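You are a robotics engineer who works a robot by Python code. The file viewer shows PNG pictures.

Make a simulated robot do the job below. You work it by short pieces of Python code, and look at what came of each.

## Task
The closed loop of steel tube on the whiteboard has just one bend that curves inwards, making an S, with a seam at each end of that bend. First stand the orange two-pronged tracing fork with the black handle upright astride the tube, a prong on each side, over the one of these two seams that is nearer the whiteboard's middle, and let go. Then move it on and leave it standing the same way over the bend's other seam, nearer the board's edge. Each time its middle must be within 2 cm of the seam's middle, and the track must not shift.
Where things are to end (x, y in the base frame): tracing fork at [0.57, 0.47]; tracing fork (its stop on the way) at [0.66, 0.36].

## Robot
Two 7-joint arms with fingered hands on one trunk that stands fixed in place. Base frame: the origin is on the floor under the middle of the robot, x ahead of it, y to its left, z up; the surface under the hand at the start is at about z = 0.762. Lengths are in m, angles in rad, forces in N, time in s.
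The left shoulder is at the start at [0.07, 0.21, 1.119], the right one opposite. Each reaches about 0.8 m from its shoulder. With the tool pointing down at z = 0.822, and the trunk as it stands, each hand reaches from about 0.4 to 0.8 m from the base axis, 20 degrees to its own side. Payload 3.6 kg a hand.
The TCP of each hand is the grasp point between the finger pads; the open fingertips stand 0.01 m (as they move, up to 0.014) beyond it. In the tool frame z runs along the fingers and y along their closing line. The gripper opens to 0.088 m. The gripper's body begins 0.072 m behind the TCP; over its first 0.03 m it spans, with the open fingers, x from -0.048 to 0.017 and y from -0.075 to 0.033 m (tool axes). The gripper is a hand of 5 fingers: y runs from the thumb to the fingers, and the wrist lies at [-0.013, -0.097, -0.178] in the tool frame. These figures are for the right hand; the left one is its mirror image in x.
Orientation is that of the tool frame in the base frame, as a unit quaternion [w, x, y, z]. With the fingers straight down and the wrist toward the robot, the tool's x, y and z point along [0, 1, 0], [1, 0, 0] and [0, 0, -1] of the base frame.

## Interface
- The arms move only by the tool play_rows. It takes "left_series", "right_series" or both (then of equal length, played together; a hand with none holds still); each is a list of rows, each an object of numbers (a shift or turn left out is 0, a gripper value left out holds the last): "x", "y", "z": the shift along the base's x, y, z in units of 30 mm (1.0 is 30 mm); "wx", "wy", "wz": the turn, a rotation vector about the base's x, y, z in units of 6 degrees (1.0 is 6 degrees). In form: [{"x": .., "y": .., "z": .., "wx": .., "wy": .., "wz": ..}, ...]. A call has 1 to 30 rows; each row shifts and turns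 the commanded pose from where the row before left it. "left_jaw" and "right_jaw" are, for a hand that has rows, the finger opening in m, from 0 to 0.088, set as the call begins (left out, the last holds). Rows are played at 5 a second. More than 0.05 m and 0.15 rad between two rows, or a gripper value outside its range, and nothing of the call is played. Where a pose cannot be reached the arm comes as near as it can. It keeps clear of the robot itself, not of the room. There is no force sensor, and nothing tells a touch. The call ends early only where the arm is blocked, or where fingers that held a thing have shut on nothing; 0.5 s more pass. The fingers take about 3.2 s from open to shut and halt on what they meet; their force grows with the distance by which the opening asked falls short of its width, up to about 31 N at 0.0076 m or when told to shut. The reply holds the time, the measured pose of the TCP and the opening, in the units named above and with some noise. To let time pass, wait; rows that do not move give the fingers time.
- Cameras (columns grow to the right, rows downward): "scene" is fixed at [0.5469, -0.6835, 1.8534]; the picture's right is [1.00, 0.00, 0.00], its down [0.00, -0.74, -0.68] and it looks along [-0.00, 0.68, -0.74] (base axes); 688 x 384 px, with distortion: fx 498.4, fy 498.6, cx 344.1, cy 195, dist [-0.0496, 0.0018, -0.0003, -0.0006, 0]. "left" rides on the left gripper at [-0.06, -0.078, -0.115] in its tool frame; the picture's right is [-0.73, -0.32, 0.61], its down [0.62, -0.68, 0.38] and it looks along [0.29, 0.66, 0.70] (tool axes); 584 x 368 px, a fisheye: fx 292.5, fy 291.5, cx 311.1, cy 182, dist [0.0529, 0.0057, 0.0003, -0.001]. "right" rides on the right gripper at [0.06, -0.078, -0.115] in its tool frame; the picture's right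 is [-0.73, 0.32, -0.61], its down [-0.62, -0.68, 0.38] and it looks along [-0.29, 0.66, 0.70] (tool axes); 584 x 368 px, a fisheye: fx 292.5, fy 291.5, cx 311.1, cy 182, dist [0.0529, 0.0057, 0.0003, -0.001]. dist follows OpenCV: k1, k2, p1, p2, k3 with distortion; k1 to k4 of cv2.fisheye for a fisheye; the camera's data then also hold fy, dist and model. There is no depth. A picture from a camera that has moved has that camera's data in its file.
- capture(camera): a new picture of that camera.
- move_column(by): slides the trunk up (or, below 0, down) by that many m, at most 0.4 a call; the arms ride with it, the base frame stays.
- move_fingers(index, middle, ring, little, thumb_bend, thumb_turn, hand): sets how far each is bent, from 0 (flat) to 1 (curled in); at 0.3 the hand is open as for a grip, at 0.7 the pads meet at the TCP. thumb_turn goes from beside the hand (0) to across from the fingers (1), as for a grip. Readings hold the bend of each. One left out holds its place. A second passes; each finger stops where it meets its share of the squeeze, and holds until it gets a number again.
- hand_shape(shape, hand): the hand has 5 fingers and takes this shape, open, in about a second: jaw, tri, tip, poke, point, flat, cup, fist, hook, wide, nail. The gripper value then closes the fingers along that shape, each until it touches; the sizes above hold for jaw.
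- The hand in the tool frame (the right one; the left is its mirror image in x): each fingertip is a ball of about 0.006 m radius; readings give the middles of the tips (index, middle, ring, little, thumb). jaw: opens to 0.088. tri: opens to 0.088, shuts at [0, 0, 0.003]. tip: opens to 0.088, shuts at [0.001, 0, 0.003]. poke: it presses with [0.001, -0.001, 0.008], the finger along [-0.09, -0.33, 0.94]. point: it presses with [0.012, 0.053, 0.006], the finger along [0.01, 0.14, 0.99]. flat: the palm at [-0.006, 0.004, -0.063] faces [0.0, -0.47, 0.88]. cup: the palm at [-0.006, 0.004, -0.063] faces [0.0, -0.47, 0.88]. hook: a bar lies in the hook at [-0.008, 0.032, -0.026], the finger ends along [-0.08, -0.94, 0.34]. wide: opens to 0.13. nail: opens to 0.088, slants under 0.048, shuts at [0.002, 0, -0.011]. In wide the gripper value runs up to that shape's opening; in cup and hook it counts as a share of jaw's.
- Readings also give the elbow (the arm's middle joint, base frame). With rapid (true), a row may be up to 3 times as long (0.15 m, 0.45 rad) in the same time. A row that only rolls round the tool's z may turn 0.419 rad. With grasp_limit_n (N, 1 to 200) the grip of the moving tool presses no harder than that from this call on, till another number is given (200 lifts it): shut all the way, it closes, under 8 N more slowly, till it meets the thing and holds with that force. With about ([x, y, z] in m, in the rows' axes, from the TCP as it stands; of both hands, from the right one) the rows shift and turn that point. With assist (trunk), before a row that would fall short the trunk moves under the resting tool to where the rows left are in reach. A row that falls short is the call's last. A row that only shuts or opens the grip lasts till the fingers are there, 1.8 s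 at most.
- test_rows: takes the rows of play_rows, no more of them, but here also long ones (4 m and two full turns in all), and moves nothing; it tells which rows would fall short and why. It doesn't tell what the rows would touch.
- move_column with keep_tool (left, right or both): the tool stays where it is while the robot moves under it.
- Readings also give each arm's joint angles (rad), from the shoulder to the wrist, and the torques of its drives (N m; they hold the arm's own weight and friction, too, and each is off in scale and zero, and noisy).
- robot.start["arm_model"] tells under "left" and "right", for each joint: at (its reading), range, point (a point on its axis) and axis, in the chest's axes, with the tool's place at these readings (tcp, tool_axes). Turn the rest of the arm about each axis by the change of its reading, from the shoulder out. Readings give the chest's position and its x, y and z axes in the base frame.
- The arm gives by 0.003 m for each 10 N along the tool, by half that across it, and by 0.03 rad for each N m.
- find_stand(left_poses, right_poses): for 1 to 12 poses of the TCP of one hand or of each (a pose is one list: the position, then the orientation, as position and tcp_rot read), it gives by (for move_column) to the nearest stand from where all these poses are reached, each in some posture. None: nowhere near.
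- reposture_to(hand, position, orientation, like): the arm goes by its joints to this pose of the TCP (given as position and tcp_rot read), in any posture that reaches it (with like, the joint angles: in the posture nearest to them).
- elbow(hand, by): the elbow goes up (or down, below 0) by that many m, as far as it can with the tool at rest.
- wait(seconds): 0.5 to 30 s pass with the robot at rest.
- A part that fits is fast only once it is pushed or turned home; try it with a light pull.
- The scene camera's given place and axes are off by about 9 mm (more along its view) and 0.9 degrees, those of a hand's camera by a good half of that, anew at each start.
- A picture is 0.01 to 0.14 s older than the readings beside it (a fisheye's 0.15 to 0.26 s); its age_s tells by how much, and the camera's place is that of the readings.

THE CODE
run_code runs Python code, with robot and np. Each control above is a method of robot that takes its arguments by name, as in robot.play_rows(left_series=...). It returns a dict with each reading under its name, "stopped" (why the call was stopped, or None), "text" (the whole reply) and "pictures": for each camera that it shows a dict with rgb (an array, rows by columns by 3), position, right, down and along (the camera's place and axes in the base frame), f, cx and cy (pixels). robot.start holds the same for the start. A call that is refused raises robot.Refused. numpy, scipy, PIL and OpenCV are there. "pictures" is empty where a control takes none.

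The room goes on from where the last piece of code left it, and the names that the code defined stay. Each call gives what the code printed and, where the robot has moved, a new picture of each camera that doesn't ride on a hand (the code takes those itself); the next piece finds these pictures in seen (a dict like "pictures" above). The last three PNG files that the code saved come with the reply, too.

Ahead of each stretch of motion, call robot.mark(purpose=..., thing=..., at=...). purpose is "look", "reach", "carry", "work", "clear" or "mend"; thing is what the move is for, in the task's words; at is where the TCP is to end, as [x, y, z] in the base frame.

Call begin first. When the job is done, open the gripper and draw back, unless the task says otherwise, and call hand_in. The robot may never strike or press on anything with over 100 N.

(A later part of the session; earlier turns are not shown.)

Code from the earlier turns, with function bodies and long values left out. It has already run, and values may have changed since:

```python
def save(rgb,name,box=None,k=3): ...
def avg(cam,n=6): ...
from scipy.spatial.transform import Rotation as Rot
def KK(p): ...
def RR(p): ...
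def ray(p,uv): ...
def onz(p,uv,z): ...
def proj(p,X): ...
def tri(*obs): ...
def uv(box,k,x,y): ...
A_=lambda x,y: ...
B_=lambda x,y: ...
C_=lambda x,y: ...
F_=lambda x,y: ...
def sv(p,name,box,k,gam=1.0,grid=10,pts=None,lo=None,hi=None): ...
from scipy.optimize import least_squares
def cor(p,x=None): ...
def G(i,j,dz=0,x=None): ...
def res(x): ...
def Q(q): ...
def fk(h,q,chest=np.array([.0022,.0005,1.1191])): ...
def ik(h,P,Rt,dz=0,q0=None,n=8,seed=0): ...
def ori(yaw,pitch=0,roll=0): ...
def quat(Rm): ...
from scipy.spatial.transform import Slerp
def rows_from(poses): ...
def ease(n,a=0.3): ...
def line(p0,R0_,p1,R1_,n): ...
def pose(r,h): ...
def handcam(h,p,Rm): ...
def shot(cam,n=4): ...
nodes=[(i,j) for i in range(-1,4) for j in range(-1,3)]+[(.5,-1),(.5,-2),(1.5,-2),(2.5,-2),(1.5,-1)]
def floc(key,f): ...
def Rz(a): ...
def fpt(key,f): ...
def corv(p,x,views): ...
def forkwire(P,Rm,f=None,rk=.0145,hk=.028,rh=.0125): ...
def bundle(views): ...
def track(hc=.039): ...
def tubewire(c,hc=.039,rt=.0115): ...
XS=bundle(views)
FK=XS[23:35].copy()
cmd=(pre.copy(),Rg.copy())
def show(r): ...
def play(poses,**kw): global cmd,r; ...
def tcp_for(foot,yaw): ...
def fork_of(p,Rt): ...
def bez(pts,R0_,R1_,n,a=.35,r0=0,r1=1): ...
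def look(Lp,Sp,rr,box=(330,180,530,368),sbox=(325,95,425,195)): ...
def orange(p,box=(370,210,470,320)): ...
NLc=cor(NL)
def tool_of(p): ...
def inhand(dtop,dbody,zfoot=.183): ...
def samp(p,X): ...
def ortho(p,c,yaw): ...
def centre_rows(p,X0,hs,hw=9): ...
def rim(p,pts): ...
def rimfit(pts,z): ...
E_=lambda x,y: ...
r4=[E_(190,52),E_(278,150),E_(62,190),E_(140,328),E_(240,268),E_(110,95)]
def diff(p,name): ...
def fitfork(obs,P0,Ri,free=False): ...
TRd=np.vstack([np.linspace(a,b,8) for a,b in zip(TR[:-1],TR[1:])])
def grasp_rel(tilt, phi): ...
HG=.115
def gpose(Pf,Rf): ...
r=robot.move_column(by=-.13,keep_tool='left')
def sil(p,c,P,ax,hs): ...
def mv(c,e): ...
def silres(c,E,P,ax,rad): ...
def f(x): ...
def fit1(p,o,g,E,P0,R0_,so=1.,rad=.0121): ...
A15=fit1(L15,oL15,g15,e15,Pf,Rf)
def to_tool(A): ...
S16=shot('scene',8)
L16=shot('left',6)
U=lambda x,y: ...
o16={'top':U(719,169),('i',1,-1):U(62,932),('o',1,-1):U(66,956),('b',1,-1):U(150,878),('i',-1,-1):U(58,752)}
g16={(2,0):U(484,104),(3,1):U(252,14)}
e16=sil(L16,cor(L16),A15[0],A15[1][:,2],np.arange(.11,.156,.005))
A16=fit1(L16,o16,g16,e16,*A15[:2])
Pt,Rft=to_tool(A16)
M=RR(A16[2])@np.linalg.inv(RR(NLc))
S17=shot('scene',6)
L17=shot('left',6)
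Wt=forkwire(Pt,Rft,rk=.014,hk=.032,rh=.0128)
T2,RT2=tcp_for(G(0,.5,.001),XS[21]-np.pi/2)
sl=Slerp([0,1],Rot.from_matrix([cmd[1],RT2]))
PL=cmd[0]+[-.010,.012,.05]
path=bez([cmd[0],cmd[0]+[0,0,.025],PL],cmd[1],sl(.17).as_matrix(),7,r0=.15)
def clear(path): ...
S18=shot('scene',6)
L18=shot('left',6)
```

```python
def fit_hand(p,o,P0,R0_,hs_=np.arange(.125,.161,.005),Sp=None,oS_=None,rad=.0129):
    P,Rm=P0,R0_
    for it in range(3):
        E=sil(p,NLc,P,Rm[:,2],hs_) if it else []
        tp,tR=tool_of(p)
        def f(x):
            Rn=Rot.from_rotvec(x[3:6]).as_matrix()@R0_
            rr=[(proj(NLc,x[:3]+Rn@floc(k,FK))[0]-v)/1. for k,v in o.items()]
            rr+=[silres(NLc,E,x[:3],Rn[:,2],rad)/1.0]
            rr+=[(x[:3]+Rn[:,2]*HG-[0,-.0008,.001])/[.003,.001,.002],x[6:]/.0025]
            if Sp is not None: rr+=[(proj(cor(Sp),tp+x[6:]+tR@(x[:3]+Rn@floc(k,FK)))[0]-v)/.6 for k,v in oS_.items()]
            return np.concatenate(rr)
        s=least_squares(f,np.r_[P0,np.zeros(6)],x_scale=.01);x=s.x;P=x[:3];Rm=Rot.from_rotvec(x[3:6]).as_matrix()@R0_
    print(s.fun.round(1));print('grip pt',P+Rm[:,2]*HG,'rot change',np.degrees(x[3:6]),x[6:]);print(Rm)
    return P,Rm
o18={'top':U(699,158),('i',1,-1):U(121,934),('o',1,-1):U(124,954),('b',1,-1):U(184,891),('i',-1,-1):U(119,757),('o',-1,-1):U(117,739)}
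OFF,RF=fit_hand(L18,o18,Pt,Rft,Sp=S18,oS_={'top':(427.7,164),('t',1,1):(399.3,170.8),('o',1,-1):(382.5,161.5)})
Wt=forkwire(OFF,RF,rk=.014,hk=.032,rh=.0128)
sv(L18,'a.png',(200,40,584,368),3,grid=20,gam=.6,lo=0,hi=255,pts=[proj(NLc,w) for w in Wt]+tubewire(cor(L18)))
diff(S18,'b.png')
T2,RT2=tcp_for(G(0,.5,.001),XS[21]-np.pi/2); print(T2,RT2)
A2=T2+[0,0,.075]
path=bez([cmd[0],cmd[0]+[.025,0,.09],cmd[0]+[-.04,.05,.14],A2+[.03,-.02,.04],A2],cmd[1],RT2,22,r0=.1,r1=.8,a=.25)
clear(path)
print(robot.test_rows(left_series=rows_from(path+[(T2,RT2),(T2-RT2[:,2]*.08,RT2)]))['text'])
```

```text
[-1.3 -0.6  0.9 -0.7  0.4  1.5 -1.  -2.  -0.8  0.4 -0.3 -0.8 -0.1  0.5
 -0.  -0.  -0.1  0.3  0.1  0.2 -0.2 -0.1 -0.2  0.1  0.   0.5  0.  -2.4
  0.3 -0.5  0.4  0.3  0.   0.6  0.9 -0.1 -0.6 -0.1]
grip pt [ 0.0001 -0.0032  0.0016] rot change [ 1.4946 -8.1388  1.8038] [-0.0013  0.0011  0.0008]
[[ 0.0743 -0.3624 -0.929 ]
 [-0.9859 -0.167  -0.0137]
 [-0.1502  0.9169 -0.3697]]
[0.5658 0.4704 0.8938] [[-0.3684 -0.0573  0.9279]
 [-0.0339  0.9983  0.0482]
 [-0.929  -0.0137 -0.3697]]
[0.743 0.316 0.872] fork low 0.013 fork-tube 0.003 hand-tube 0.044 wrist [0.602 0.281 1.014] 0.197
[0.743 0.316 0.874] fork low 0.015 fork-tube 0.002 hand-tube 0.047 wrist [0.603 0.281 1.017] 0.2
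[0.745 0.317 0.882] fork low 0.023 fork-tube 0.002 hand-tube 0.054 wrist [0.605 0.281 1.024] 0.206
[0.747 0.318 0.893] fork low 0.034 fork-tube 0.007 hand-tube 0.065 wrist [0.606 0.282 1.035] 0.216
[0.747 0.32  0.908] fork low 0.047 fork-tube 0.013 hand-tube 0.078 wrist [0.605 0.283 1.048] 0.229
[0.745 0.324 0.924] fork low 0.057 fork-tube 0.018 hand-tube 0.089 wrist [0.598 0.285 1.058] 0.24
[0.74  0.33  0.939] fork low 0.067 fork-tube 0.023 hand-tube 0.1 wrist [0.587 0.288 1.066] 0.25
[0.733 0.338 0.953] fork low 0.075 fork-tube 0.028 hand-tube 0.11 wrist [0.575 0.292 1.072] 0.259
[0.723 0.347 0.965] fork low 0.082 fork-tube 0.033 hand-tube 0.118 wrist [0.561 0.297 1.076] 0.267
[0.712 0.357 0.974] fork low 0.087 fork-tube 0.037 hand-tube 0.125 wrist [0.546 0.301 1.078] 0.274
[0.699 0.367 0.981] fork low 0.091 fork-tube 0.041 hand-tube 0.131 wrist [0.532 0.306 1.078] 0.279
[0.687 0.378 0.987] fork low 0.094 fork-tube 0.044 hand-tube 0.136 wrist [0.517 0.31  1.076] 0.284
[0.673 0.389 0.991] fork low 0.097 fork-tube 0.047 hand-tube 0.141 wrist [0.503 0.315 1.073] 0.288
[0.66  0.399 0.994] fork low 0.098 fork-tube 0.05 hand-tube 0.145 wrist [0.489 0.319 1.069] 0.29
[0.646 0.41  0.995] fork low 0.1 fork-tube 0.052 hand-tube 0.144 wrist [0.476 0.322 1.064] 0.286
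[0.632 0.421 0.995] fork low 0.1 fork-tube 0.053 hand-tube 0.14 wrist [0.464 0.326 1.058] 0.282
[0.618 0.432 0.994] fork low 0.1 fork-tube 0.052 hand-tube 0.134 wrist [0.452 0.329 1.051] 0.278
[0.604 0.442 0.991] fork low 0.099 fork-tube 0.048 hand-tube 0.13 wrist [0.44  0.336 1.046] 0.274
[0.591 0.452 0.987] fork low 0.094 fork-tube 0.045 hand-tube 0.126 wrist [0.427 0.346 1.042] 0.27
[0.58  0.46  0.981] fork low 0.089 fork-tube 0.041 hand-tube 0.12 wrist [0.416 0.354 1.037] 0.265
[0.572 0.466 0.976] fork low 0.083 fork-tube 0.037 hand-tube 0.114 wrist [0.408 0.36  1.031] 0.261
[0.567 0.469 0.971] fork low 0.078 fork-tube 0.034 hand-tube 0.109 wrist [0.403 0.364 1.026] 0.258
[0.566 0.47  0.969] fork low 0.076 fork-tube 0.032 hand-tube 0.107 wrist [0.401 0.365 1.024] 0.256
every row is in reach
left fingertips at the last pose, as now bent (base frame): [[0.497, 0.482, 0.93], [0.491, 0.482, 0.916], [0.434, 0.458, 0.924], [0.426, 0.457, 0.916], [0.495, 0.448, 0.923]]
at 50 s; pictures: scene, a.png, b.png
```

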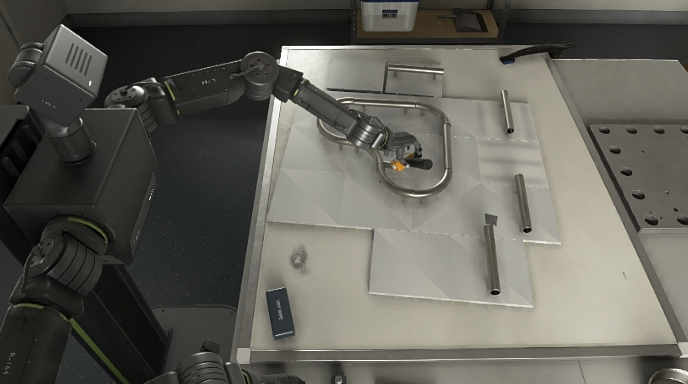

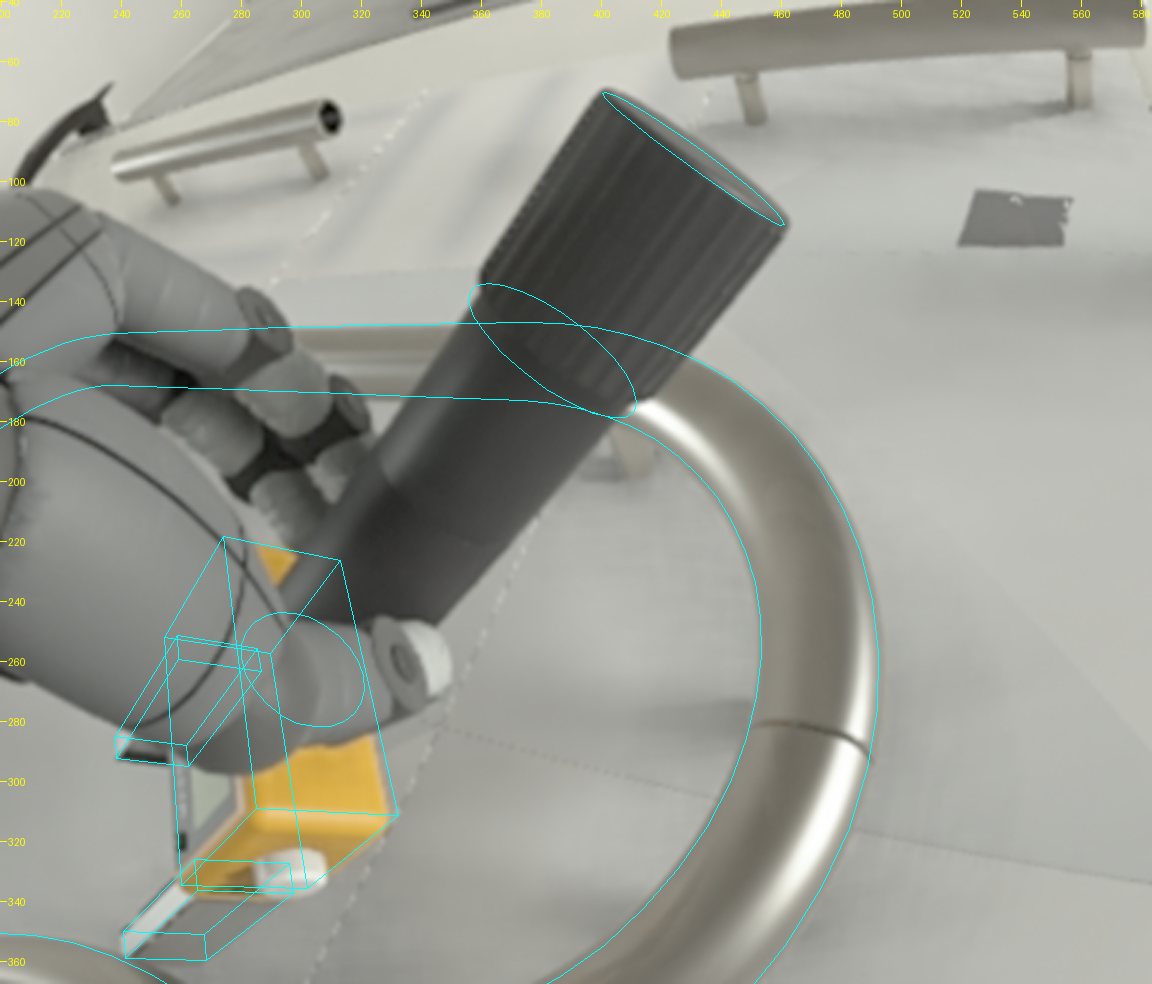

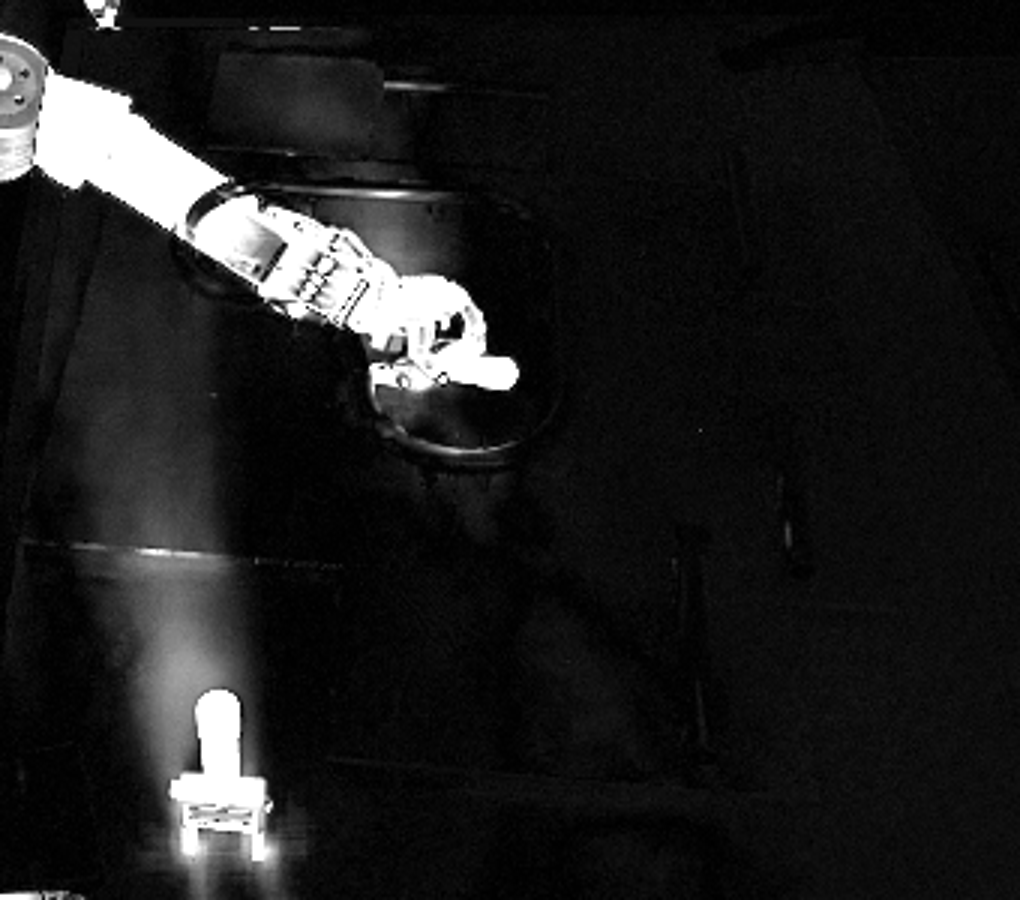

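```python
path=bez([cmd[0],cmd[0]+[.045,-.003,.045],cmd[0]+[-.02,.03,.17],A2+[.03,-.02,.04],A2],cmd[1],RT2,24,r0=.13,r1=.82,a=.25)
clear(path)
def mind(p,Rt):
    Wp=np.vstack([np.linspace(a,b,6) for w in forkwire(*fork_of(p,Rt)) for a,b in zip(w[:-1],w[1:])]); return np.linalg.norm(Wp[:,None]-TRd[None,::2],axis=2).min()-.0115
ds=[mind(*p) for p in path]; assert min(ds[1:])>=ds[0] and min(ds[4:])>.01
robot.mark(purpose='carry',thing='tracing fork',at=A2.tolist())
play(path)
S19=shot('scene',8);L19=shot('left',3);L19=shot('left',6); r19=r
sv(L19,'a.png',(200,40,584,368),3,grid=20,gam=.6,lo=0,hi=255,pts=[proj(NLc,w) for w in Wt]+tubewire(cor(L19)))
sv(S19,'b.png',(300,70,395,165),11,gam=.7,pts=[proj(cor(S19),w) for w in forkwire(*fork_of(*tool_of(L19)))])
sv(L19,'c.png',(200,40,584,368),3,grid=20,gam=.8,lo=0,hi=255)
```

```text
[0.743 0.316 0.872] fork low 0.013 fork-tube 0.003 hand-tube 0.044 wrist [0.602 0.281 1.014] 0.197
[0.744 0.316 0.874] fork low 0.014 fork-tube 0.004 hand-tube 0.046 wrist [0.604 0.281 1.016] 0.198
[0.748 0.316 0.879] fork low 0.02 fork-tube 0.005 hand-tube 0.05 wrist [0.608 0.28  1.021] 0.202
[0.753 0.317 0.888] fork low 0.029 fork-tube 0.01 hand-tube 0.059 wrist [0.612 0.281 1.03 ] 0.21
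[0.755 0.319 0.901] fork low 0.042 fork-tube 0.018 hand-tube 0.072 wrist [0.615 0.283 1.043] 0.222
[0.755 0.322 0.916] fork low 0.055 fork-tube 0.023 hand-tube 0.085 wrist [0.612 0.286 1.056] 0.235
[0.751 0.327 0.931] fork low 0.064 fork-tube 0.027 hand-tube 0.096 wrist [0.603 0.289 1.065] 0.245
[0.744 0.334 0.945] fork low 0.072 fork-tube 0.03 hand-tube 0.106 wrist [0.591 0.292 1.072] 0.254
[0.736 0.341 0.957] fork low 0.08 fork-tube 0.034 hand-tube 0.114 wrist [0.578 0.296 1.078] 0.263
[0.726 0.349 0.968] fork low 0.086 fork-tube 0.038 hand-tube 0.122 wrist [0.565 0.299 1.081] 0.271
[0.715 0.358 0.977] fork low 0.091 fork-tube 0.042 hand-tube 0.129 wrist [0.55  0.303 1.083] 0.277
[0.703 0.367 0.985] fork low 0.096 fork-tube 0.045 hand-tube 0.135 wrist [0.536 0.307 1.084] 0.283
[0.691 0.376 0.991] fork low 0.099 fork-tube 0.049 hand-tube 0.14 wrist [0.522 0.311 1.083] 0.288
[0.678 0.386 0.995] fork low 0.102 fork-tube 0.052 hand-tube 0.145 wrist [0.508 0.315 1.081] 0.292
[0.665 0.396 0.998] fork low 0.103 fork-tube 0.055 hand-tube 0.149 wrist [0.494 0.319 1.078] 0.296
[0.652 0.406 1.   ] fork low 0.104 fork-tube 0.056 hand-tube 0.151 wrist [0.481 0.323 1.073] 0.292
[0.638 0.416 1.   ] fork low 0.104 fork-tube 0.057 hand-tube 0.148 wrist [0.469 0.326 1.067] 0.288
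[0.625 0.426 0.999] fork low 0.104 fork-tube 0.057 hand-tube 0.143 wrist [0.457 0.329 1.06 ] 0.284
[0.612 0.436 0.996] fork low 0.103 fork-tube 0.053 hand-tube 0.136 wrist [0.447 0.332 1.053] 0.279
[0.599 0.446 0.992] fork low 0.099 fork-tube 0.049 hand-tube 0.131 wrist [0.435 0.34  1.047] 0.274
[0.588 0.454 0.987] fork low 0.094 fork-tube 0.044 hand-tube 0.125 wrist [0.423 0.349 1.042] 0.269
[0.578 0.462 0.981] fork low 0.088 fork-tube 0.04 hand-tube 0.119 wrist [0.414 0.356 1.036] 0.265
[0.571 0.467 0.975] fork low 0.082 fork-tube 0.036 hand-tube 0.113 wrist [0.407 0.361 1.03 ] 0.261
[0.567 0.469 0.971] fork low 0.078 fork-tube 0.033 hand-tube 0.109 wrist [0.403 0.364 1.026] 0.257
[0.566 0.47  0.969] fork low 0.076 fork-tube 0.032 hand-tube 0.107 wrist [0.401 0.365 1.024] 0.256
t 55.4
stopped None
left_position [0.5658, 0.4714, 0.9687]
left_tcp_rot [0.561, -0.026, 0.827, 0.012]
left_grip_width 0.0202
left_bend [0.61, 0.61, 1.0, 1.0, 0.6, 1.0]
left_fingertips [[-0.0084, 0.0158, 0.0032], [0.0073, 0.0174, 0.0029], [0.0213, -0.0042, -0.0549], [0.0312, -0.0049, -0.0596], [0.0006, -0.0178, 0.0018]]
left_joint angles [0.791, 1.337, -1.061, 1.96, 0.019, -1.299, 3.012]
left_joint torques [8.66, 7.83, 5.95, 1.67, -1.08, -0.18, 0.06]
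cmd [0.5658 0.4704 0.9688] [ 0.561 -0.028  0.827  0.01 ]
at 55 s; pictures: scene, a.png, b.png, c.png
```

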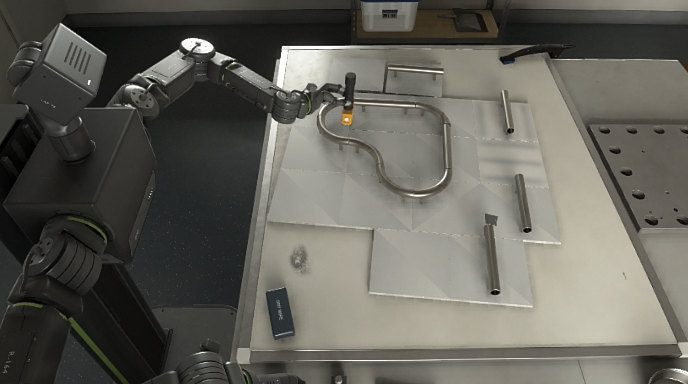

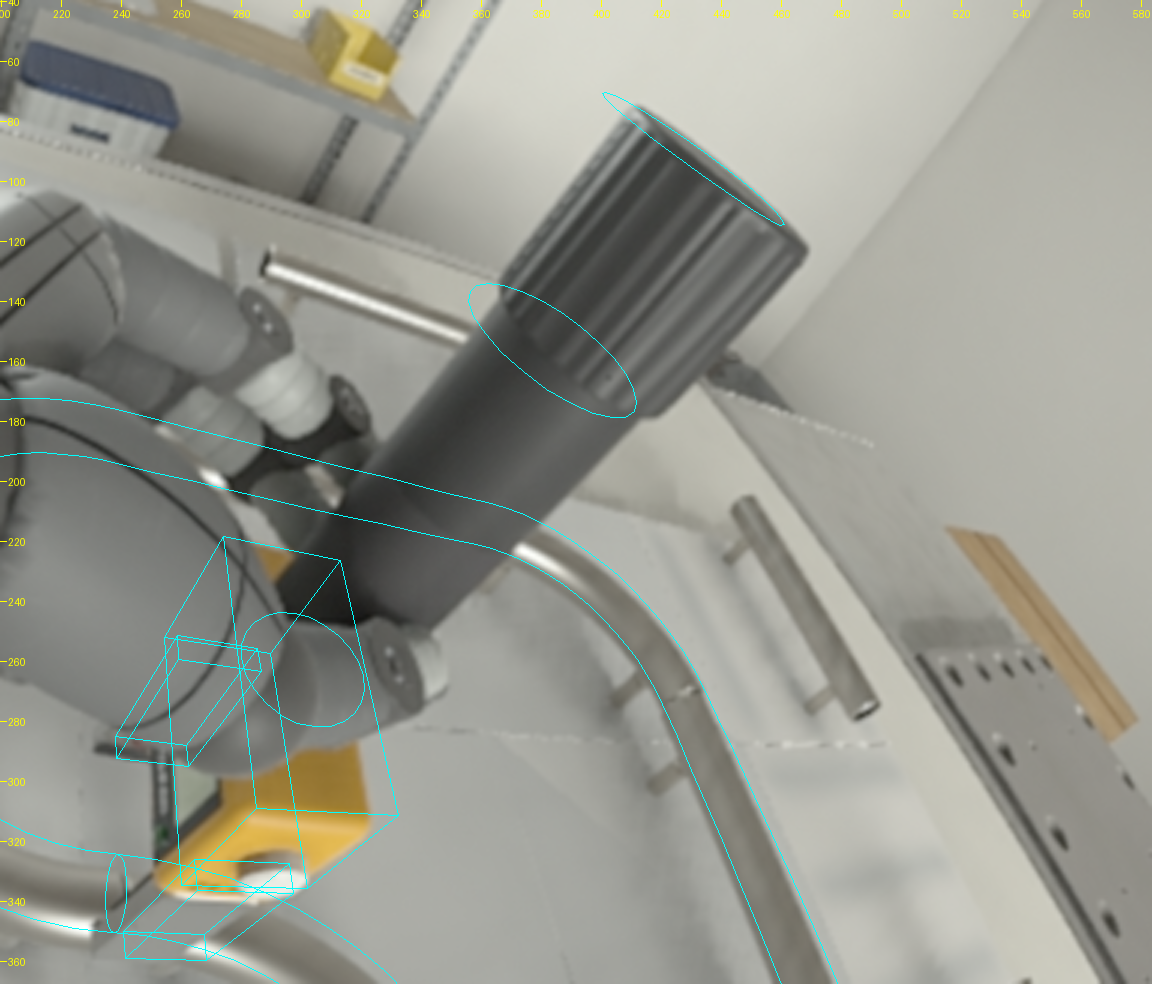

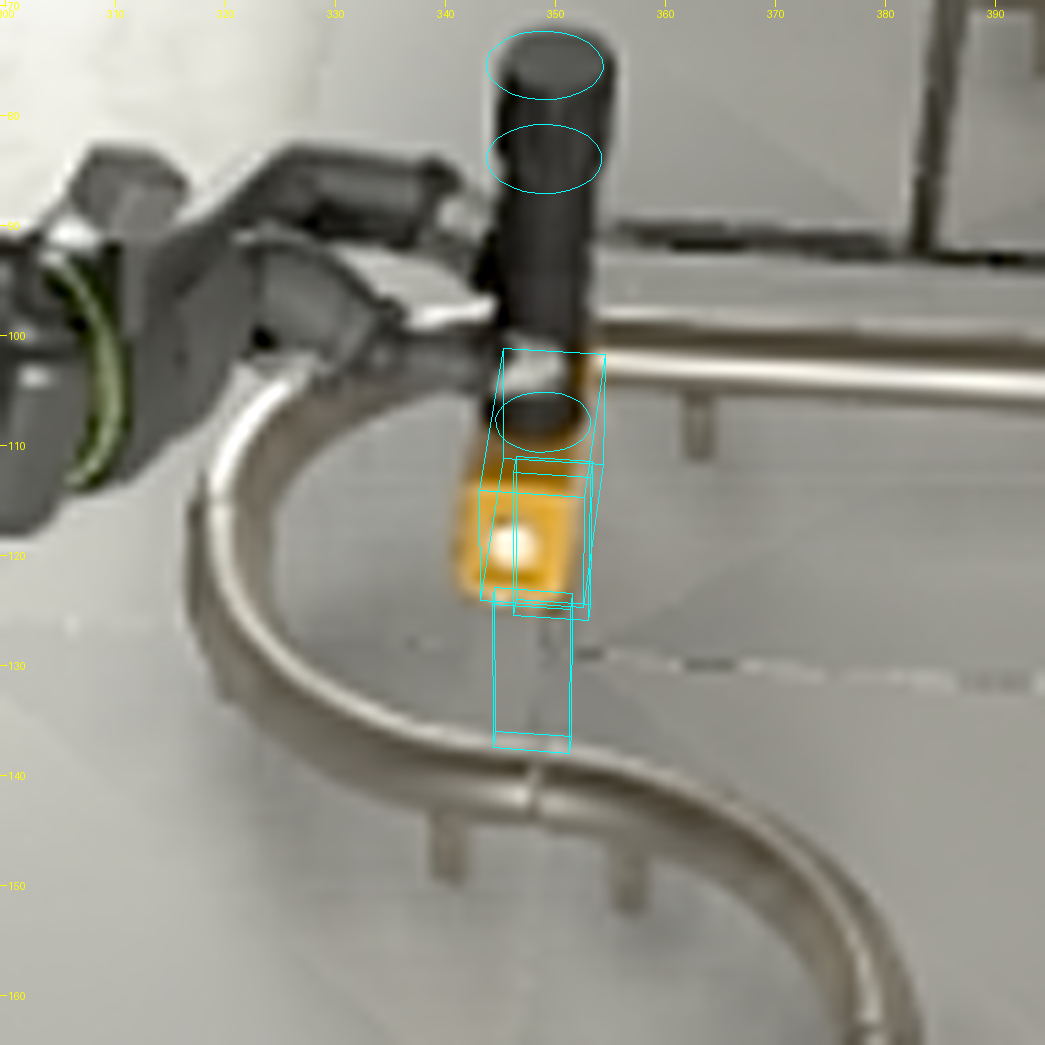

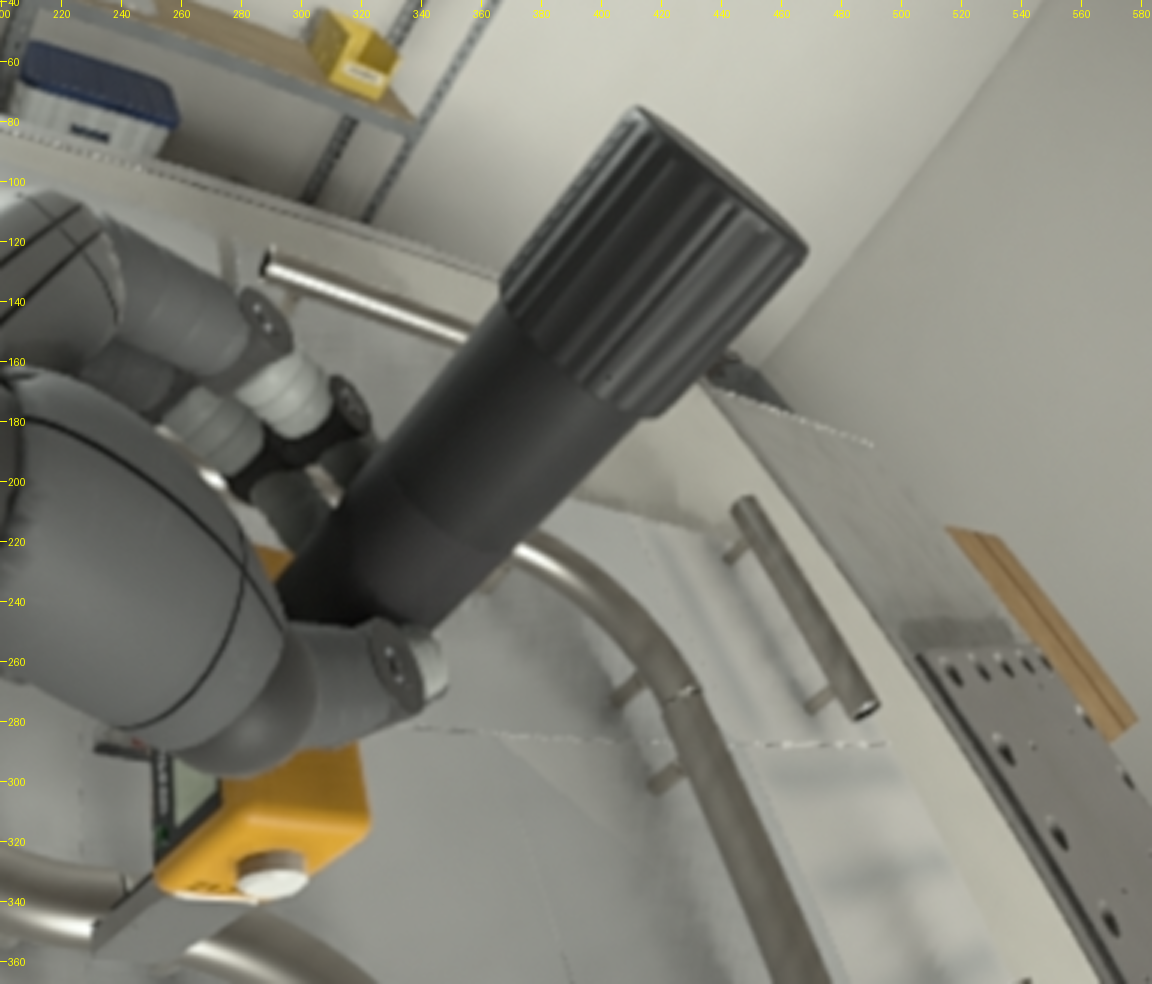

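```python
o19={'top':U(723,178),('i',1,-1):U(92,928),('o',1,-1):U(94,952),('b',1,-1):U(158,890),('i',-1,-1):U(95,752),('o',1,1):U(170,962)}
OFF,RF=fit_hand(L19,o19,OFF,RF,Sp=S19,oS_={'top':(350.4,75.6),('t',1,-1):(341.8,113.3),('t',1,1):(351.5,113.8),('b',1,-1):(341,123.6),('b',1,1):(350.6,124.4)})
Wt=forkwire(OFF,RF,rk=.014,hk=.032,rh=.0128)
tp,tR=tool_of(L19); print(tp,fork_of(tp,tR),fork_of(*cmd),G(0,.5))
sv(L19,'a.png',(60,200,420,368),4,grid=20,gam=.8,lo=0,hi=255,pts=[proj(NLc,w) for w in Wt]+tubewire(cor(L19))+list(proj(cor(L19),[G(*n) for n in nodes])))
sv(S19,'b.png',(320,65,380,155),12,gam=.7,pts=[proj(cor(S19),w) for w in forkwire(*fork_of(tp,tR))])
sv(L19,'c.png',(0,0,584,368),2,grid=20,gam=.8,lo=0,hi=255,pts=tubewire(cor(L19))+list(proj(cor(L19),[G(*n) for n in nodes])))
```

```text
[-0.9 -0.3 -0.1  0.1 -0.6  1.  -0.2 -2.7 -1.2  0.2  1.4 -0.5 -0.1  0.1
  0.  -0.1 -0.2  0.3 -0.1  0.  -0.1  0.2  0.1  0.1 -0.1  0.1  0.2 -2.7
  0.1 -0.3  0.5  0.5  0.  -0.5  0.2  0.1 -0.2  1.3  0.4 -0.5 -0.1  0.1]
grip pt [ 0.0005 -0.0035  0.0012] rot change [0.5667 3.4433 1.1466] [-0.0009  0.0011  0.0012]
[[ 0.0845 -0.3033 -0.9492]
 [-0.9827 -0.1828 -0.0291]
 [-0.1647  0.9352 -0.3135]]
[0.5667 0.4704 0.9703] (array([0.5607, 0.4687, 0.8547]), array([[-0.1279,  0.9899,  0.0619],
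       [-0.9918, -0.1271, -0.0156],
       [-0.0075, -0.0634,  0.998 ]])) (array([0.56  , 0.4683, 0.8531]), array([[-0.1277,  0.99  ,  0.0605],
       [-0.9918, -0.1272, -0.012 ],
       [-0.0042, -0.0615,  0.9981]])) [0.5675 0.4673 0.7772]
at 55 s; pictures: a.png, b.png, c.png
```

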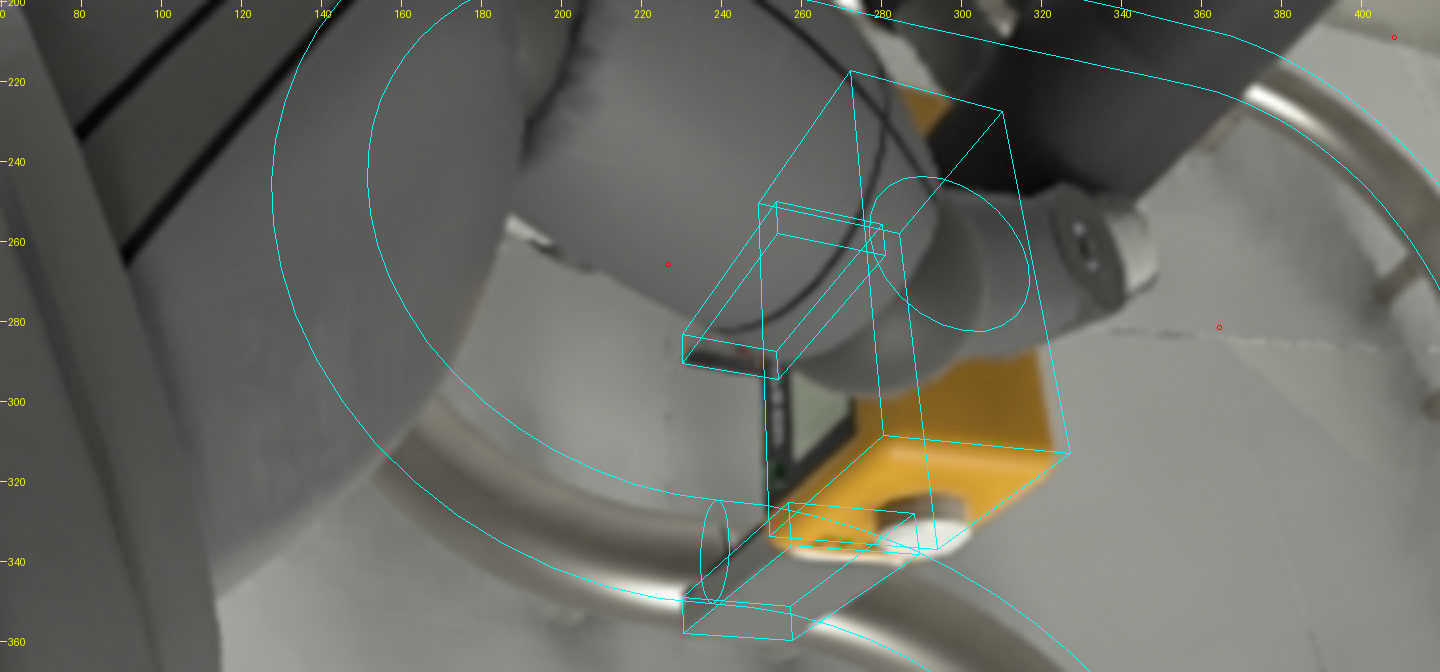

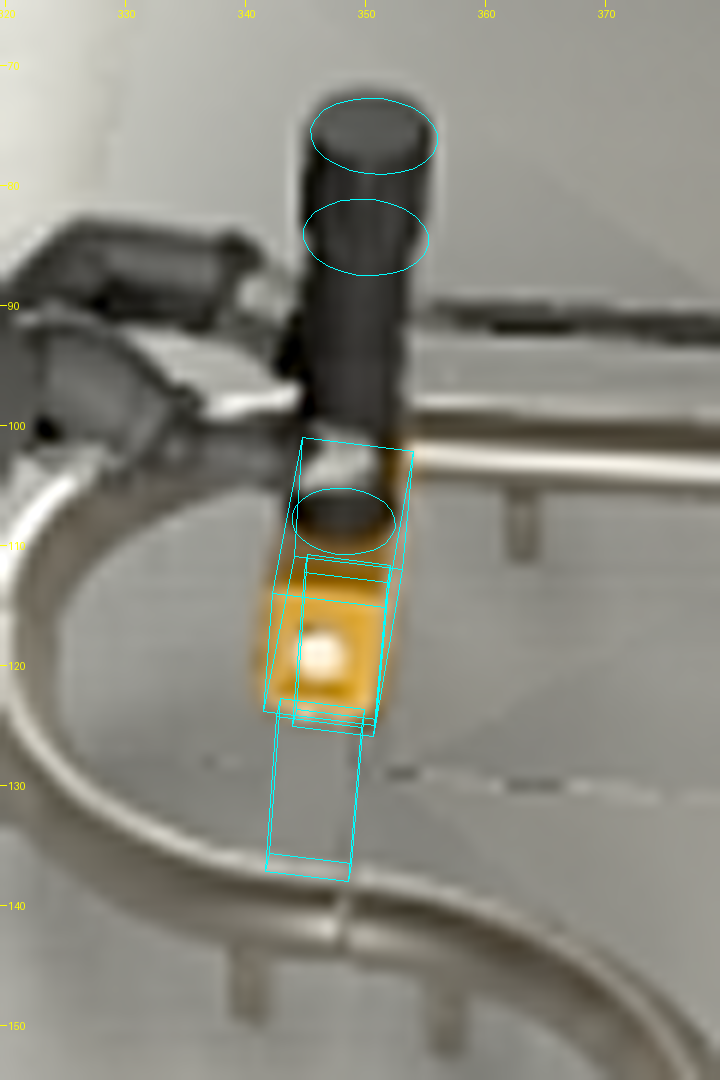

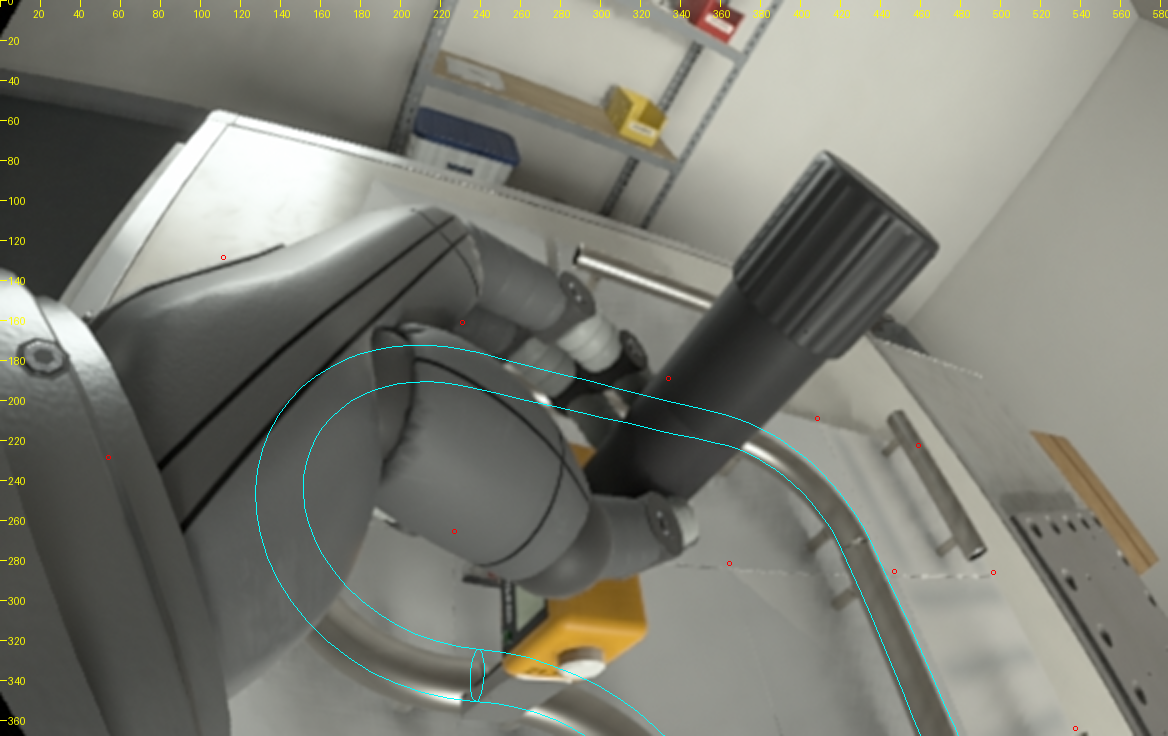

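```python
def tube_edges(p,c,idx):
    g=p['rgb'].mean(2); P=track();T=np.gradient(P,axis=0);N=np.cross(T,P-c['position']);N/=np.linalg.norm(N,axis=1)[:,None]; return P,N
def tubedist(c,u):
    o,d=ray(c,u); D=TRd-o; q=np.linalg.norm(np.cross(D,d),axis=1); i=np.argmin(q); return (q[i]-.0112)/np.linalg.norm(D[i])*c['f']
def fit_cam(p,g,E,ring=()):
    t=np.linspace(0,np.pi,90)[:,None]; ringP=G(0,.5,.039)+.0112*(np.cos(t)*Rz(XS[21])[:,1]+np.sin(t)*[0,0,1])
    def f(x):
        c=mv(cor(p),x)
        return np.concatenate([(proj(c,G(*k))[0]-v)/.7 for k,v in g.items()]+[[tubedist(c,u)/1. for u in E],[np.linalg.norm(proj(c,ringP)-u,axis=1).min()/1. for u in ring],x/np.array([.003,.003,.002]+[.003]*3)])
    s=least_squares(f,[0,.003,0,0,0,0],x_scale=.01);print(s.fun.round(1),s.x);return mv(cor(p),s.x)
c19=fit_cam(L19,{(1,1):(364,283.7),(2,1):(446,287.5),(3,1):(495.5,287.5),(2,2):(408,210.5)},[(234.6,329.1),(209.6,323.9),(184.6,312.1),(209.6,351.4),(184.6,343.4),(159.6,327.1),(227.1,354.6),(297.1,351.4)],[(241.6,335.9)])
def world_fork(c):
    M=RR(c)@np.linalg.inv(RR(NLc)); return c['position']+M@(OFF-NLc['position']),Rot.from_matrix(M@RF).as_matrix()
Pw,Rw=world_fork(c19); print(Pw,Rw)
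sv(L19,'a.png',(60,200,420,368),4,grid=20,gam=.8,lo=0,hi=255,pts=tubewire(c19)+list(proj(c19,[G(*n) for n in nodes])))
Rgoal=Rz(XS[21]-np.pi/2); dR=Rgoal@Rw.T
footc=fork_of(*cmd)[0]; bias=Pw-footc; print('bias',bias)
RT2=dR@cmd[1]; T2=G(0,.5)-bias-RT2@OFF; print(T2)
B2=T2+[0,0,.008]
path=bez([cmd[0],[B2[0],B2[1],cmd[0][2]-.005],[B2[0],B2[1],cmd[0][2]-.015],B2],cmd[1],RT2,11,r1=.3)
print(np.array([fork_of(*p)[0]+bias-G(0,.5) for p in path]))
clear(path[-2:]+[(T2,RT2)])
print(robot.test_rows(left_series=rows_from(path+[(T2,RT2),(T2-RT2[:,2]*.08,RT2)]))['text'])
```

```text
[-0.7  1.3  1.   0.3  0.8  0.  -0.6 -0.1  1.   0.5 -0.6 -0.5  1.1  1.6
 -0.6 -2.7  2.2  0.5  1.7  0.5 -0.  -0.6 -1.2] [ 0.0016  0.0051  0.001  -0.0001 -0.0017 -0.0035]
[0.563  0.4736 0.8557] [[-0.1313  0.9895  0.0602]
 [-0.9913 -0.1306 -0.0157]
 [-0.0077 -0.0617  0.9981]]
bias [0.003  0.0052 0.0026]
[0.5633 0.466  0.8904]
[[-0.0045  0.0063  0.0785]
 [-0.0045  0.005   0.0771]
 [-0.0038  0.0029  0.0724]
 [-0.0019  0.0013  0.0652]
 [ 0.0002  0.0003  0.0567]
 [ 0.0001  0.0001  0.048 ]
 [ 0.      0.0001  0.0394]
 [ 0.      0.      0.0307]
 [ 0.      0.      0.0222]
 [ 0.      0.      0.0149]
 [ 0.      0.      0.0099]
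 [ 0.      0.      0.008 ]]
[0.563 0.466 0.9  ] fork low 0.007 fork-tube 0.006 hand-tube 0.036 wrist [0.398 0.357 0.947] 0.208
[0.563 0.466 0.898] fork low 0.005 fork-tube 0.005 hand-tube 0.034 wrist [0.398 0.357 0.945] 0.207
[0.563 0.466 0.89 ] fork low -0.003 fork-tube -0.003 hand-tube 0.027 wrist [0.398 0.357 0.937] 0.202
every row is in reach
left fingertips at the last pose, as now bent (base frame): [[0.492, 0.477, 0.922], [0.487, 0.477, 0.908], [0.43, 0.452, 0.913], [0.423, 0.45, 0.905], [0.491, 0.442, 0.915]]
at 55 s; pictures: scene, a.png
```

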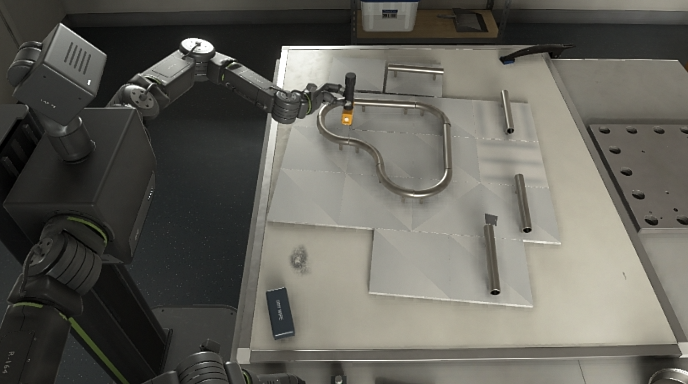

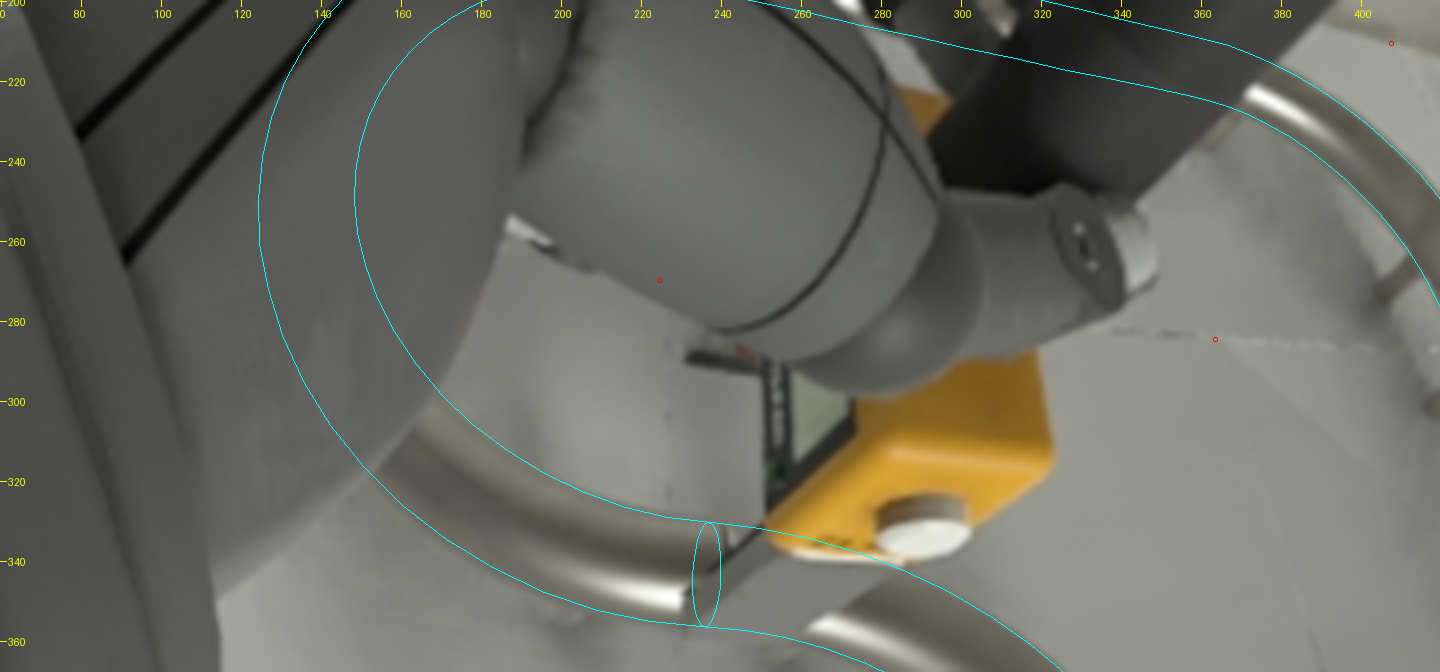

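```python
bias=np.array([.001,.0045,.002]); T2=G(0,.5)-bias-RT2@OFF; B2=T2+[0,0,.007]
path=bez([cmd[0],[B2[0],B2[1],cmd[0][2]-.005],[B2[0],B2[1],cmd[0][2]-.015],B2],cmd[1],RT2,11,r1=.3)
robot.mark(purpose='carry',thing='tracing fork',at=T2.tolist())
play(path)
S20=shot('scene',8);L20=shot('left',3);L20=shot('left',6); r20=r
tp,tR=tool_of(L20); print(tp,fork_of(tp,tR))
print(centre_rows(S20,G(0,.5),np.arange(.125,.2,.01),7))
sv(L20,'a.png',(120,40,520,368),3,grid=20,gam=.8,lo=0,hi=255,pts=[proj(NLc,w) for w in Wt]+tubewire(mv(cor(L20),np.array([.0016,.0051,.001,0,-.0017,-.0035]))))
sv(S20,'b.png',(320,85,380,170),12,gam=.7,pts=[proj(cor(S19),w) for w in forkwire(G(0,.5,.007),Rgoal)])
sv(L20,'c.png',(140,240,380,368),5,grid=10,gam=1,lo=30,hi=200)
```

```text
t 58.0
stopped None
left_position [0.5656, 0.4648, 0.8986]
left_tcp_rot [0.586, -0.041, 0.809, 0.007]
left_grip_width 0.0201
left_bend [0.61, 0.61, 1.0, 1.0, 0.59, 1.0]
left_fingertips [[-0.0084, 0.0158, 0.0032], [0.0061, 0.0161, 0.0028], [0.0213, -0.0042, -0.0549], [0.0312, -0.0049, -0.0596], [0.0009, -0.0175, 0.0018]]
left_joint angles [0.255, 1.082, -0.555, 1.847, -0.274, -1.225, 2.99]
left_joint torques [8.09, 10.05, 5.65, 3.0, -1.08, 0.0, 0.07]
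cmd [0.5653 0.4667 0.898 ] [ 0.586 -0.041  0.809  0.009]
[0.5669 0.4651 0.9   ] (array([0.5683, 0.4609, 0.7842]), array([[-0.1072,  0.9942, -0.0021],
       [-0.9942, -0.1072,  0.006 ],
       [ 0.0057,  0.0027,  1.    ]]))
[-0.4 -3.7 -2.8 -1.2  0.1 -0.9 -0.3 -8.3]
at 58 s; pictures: scene, a.png, b.png, c.png
```

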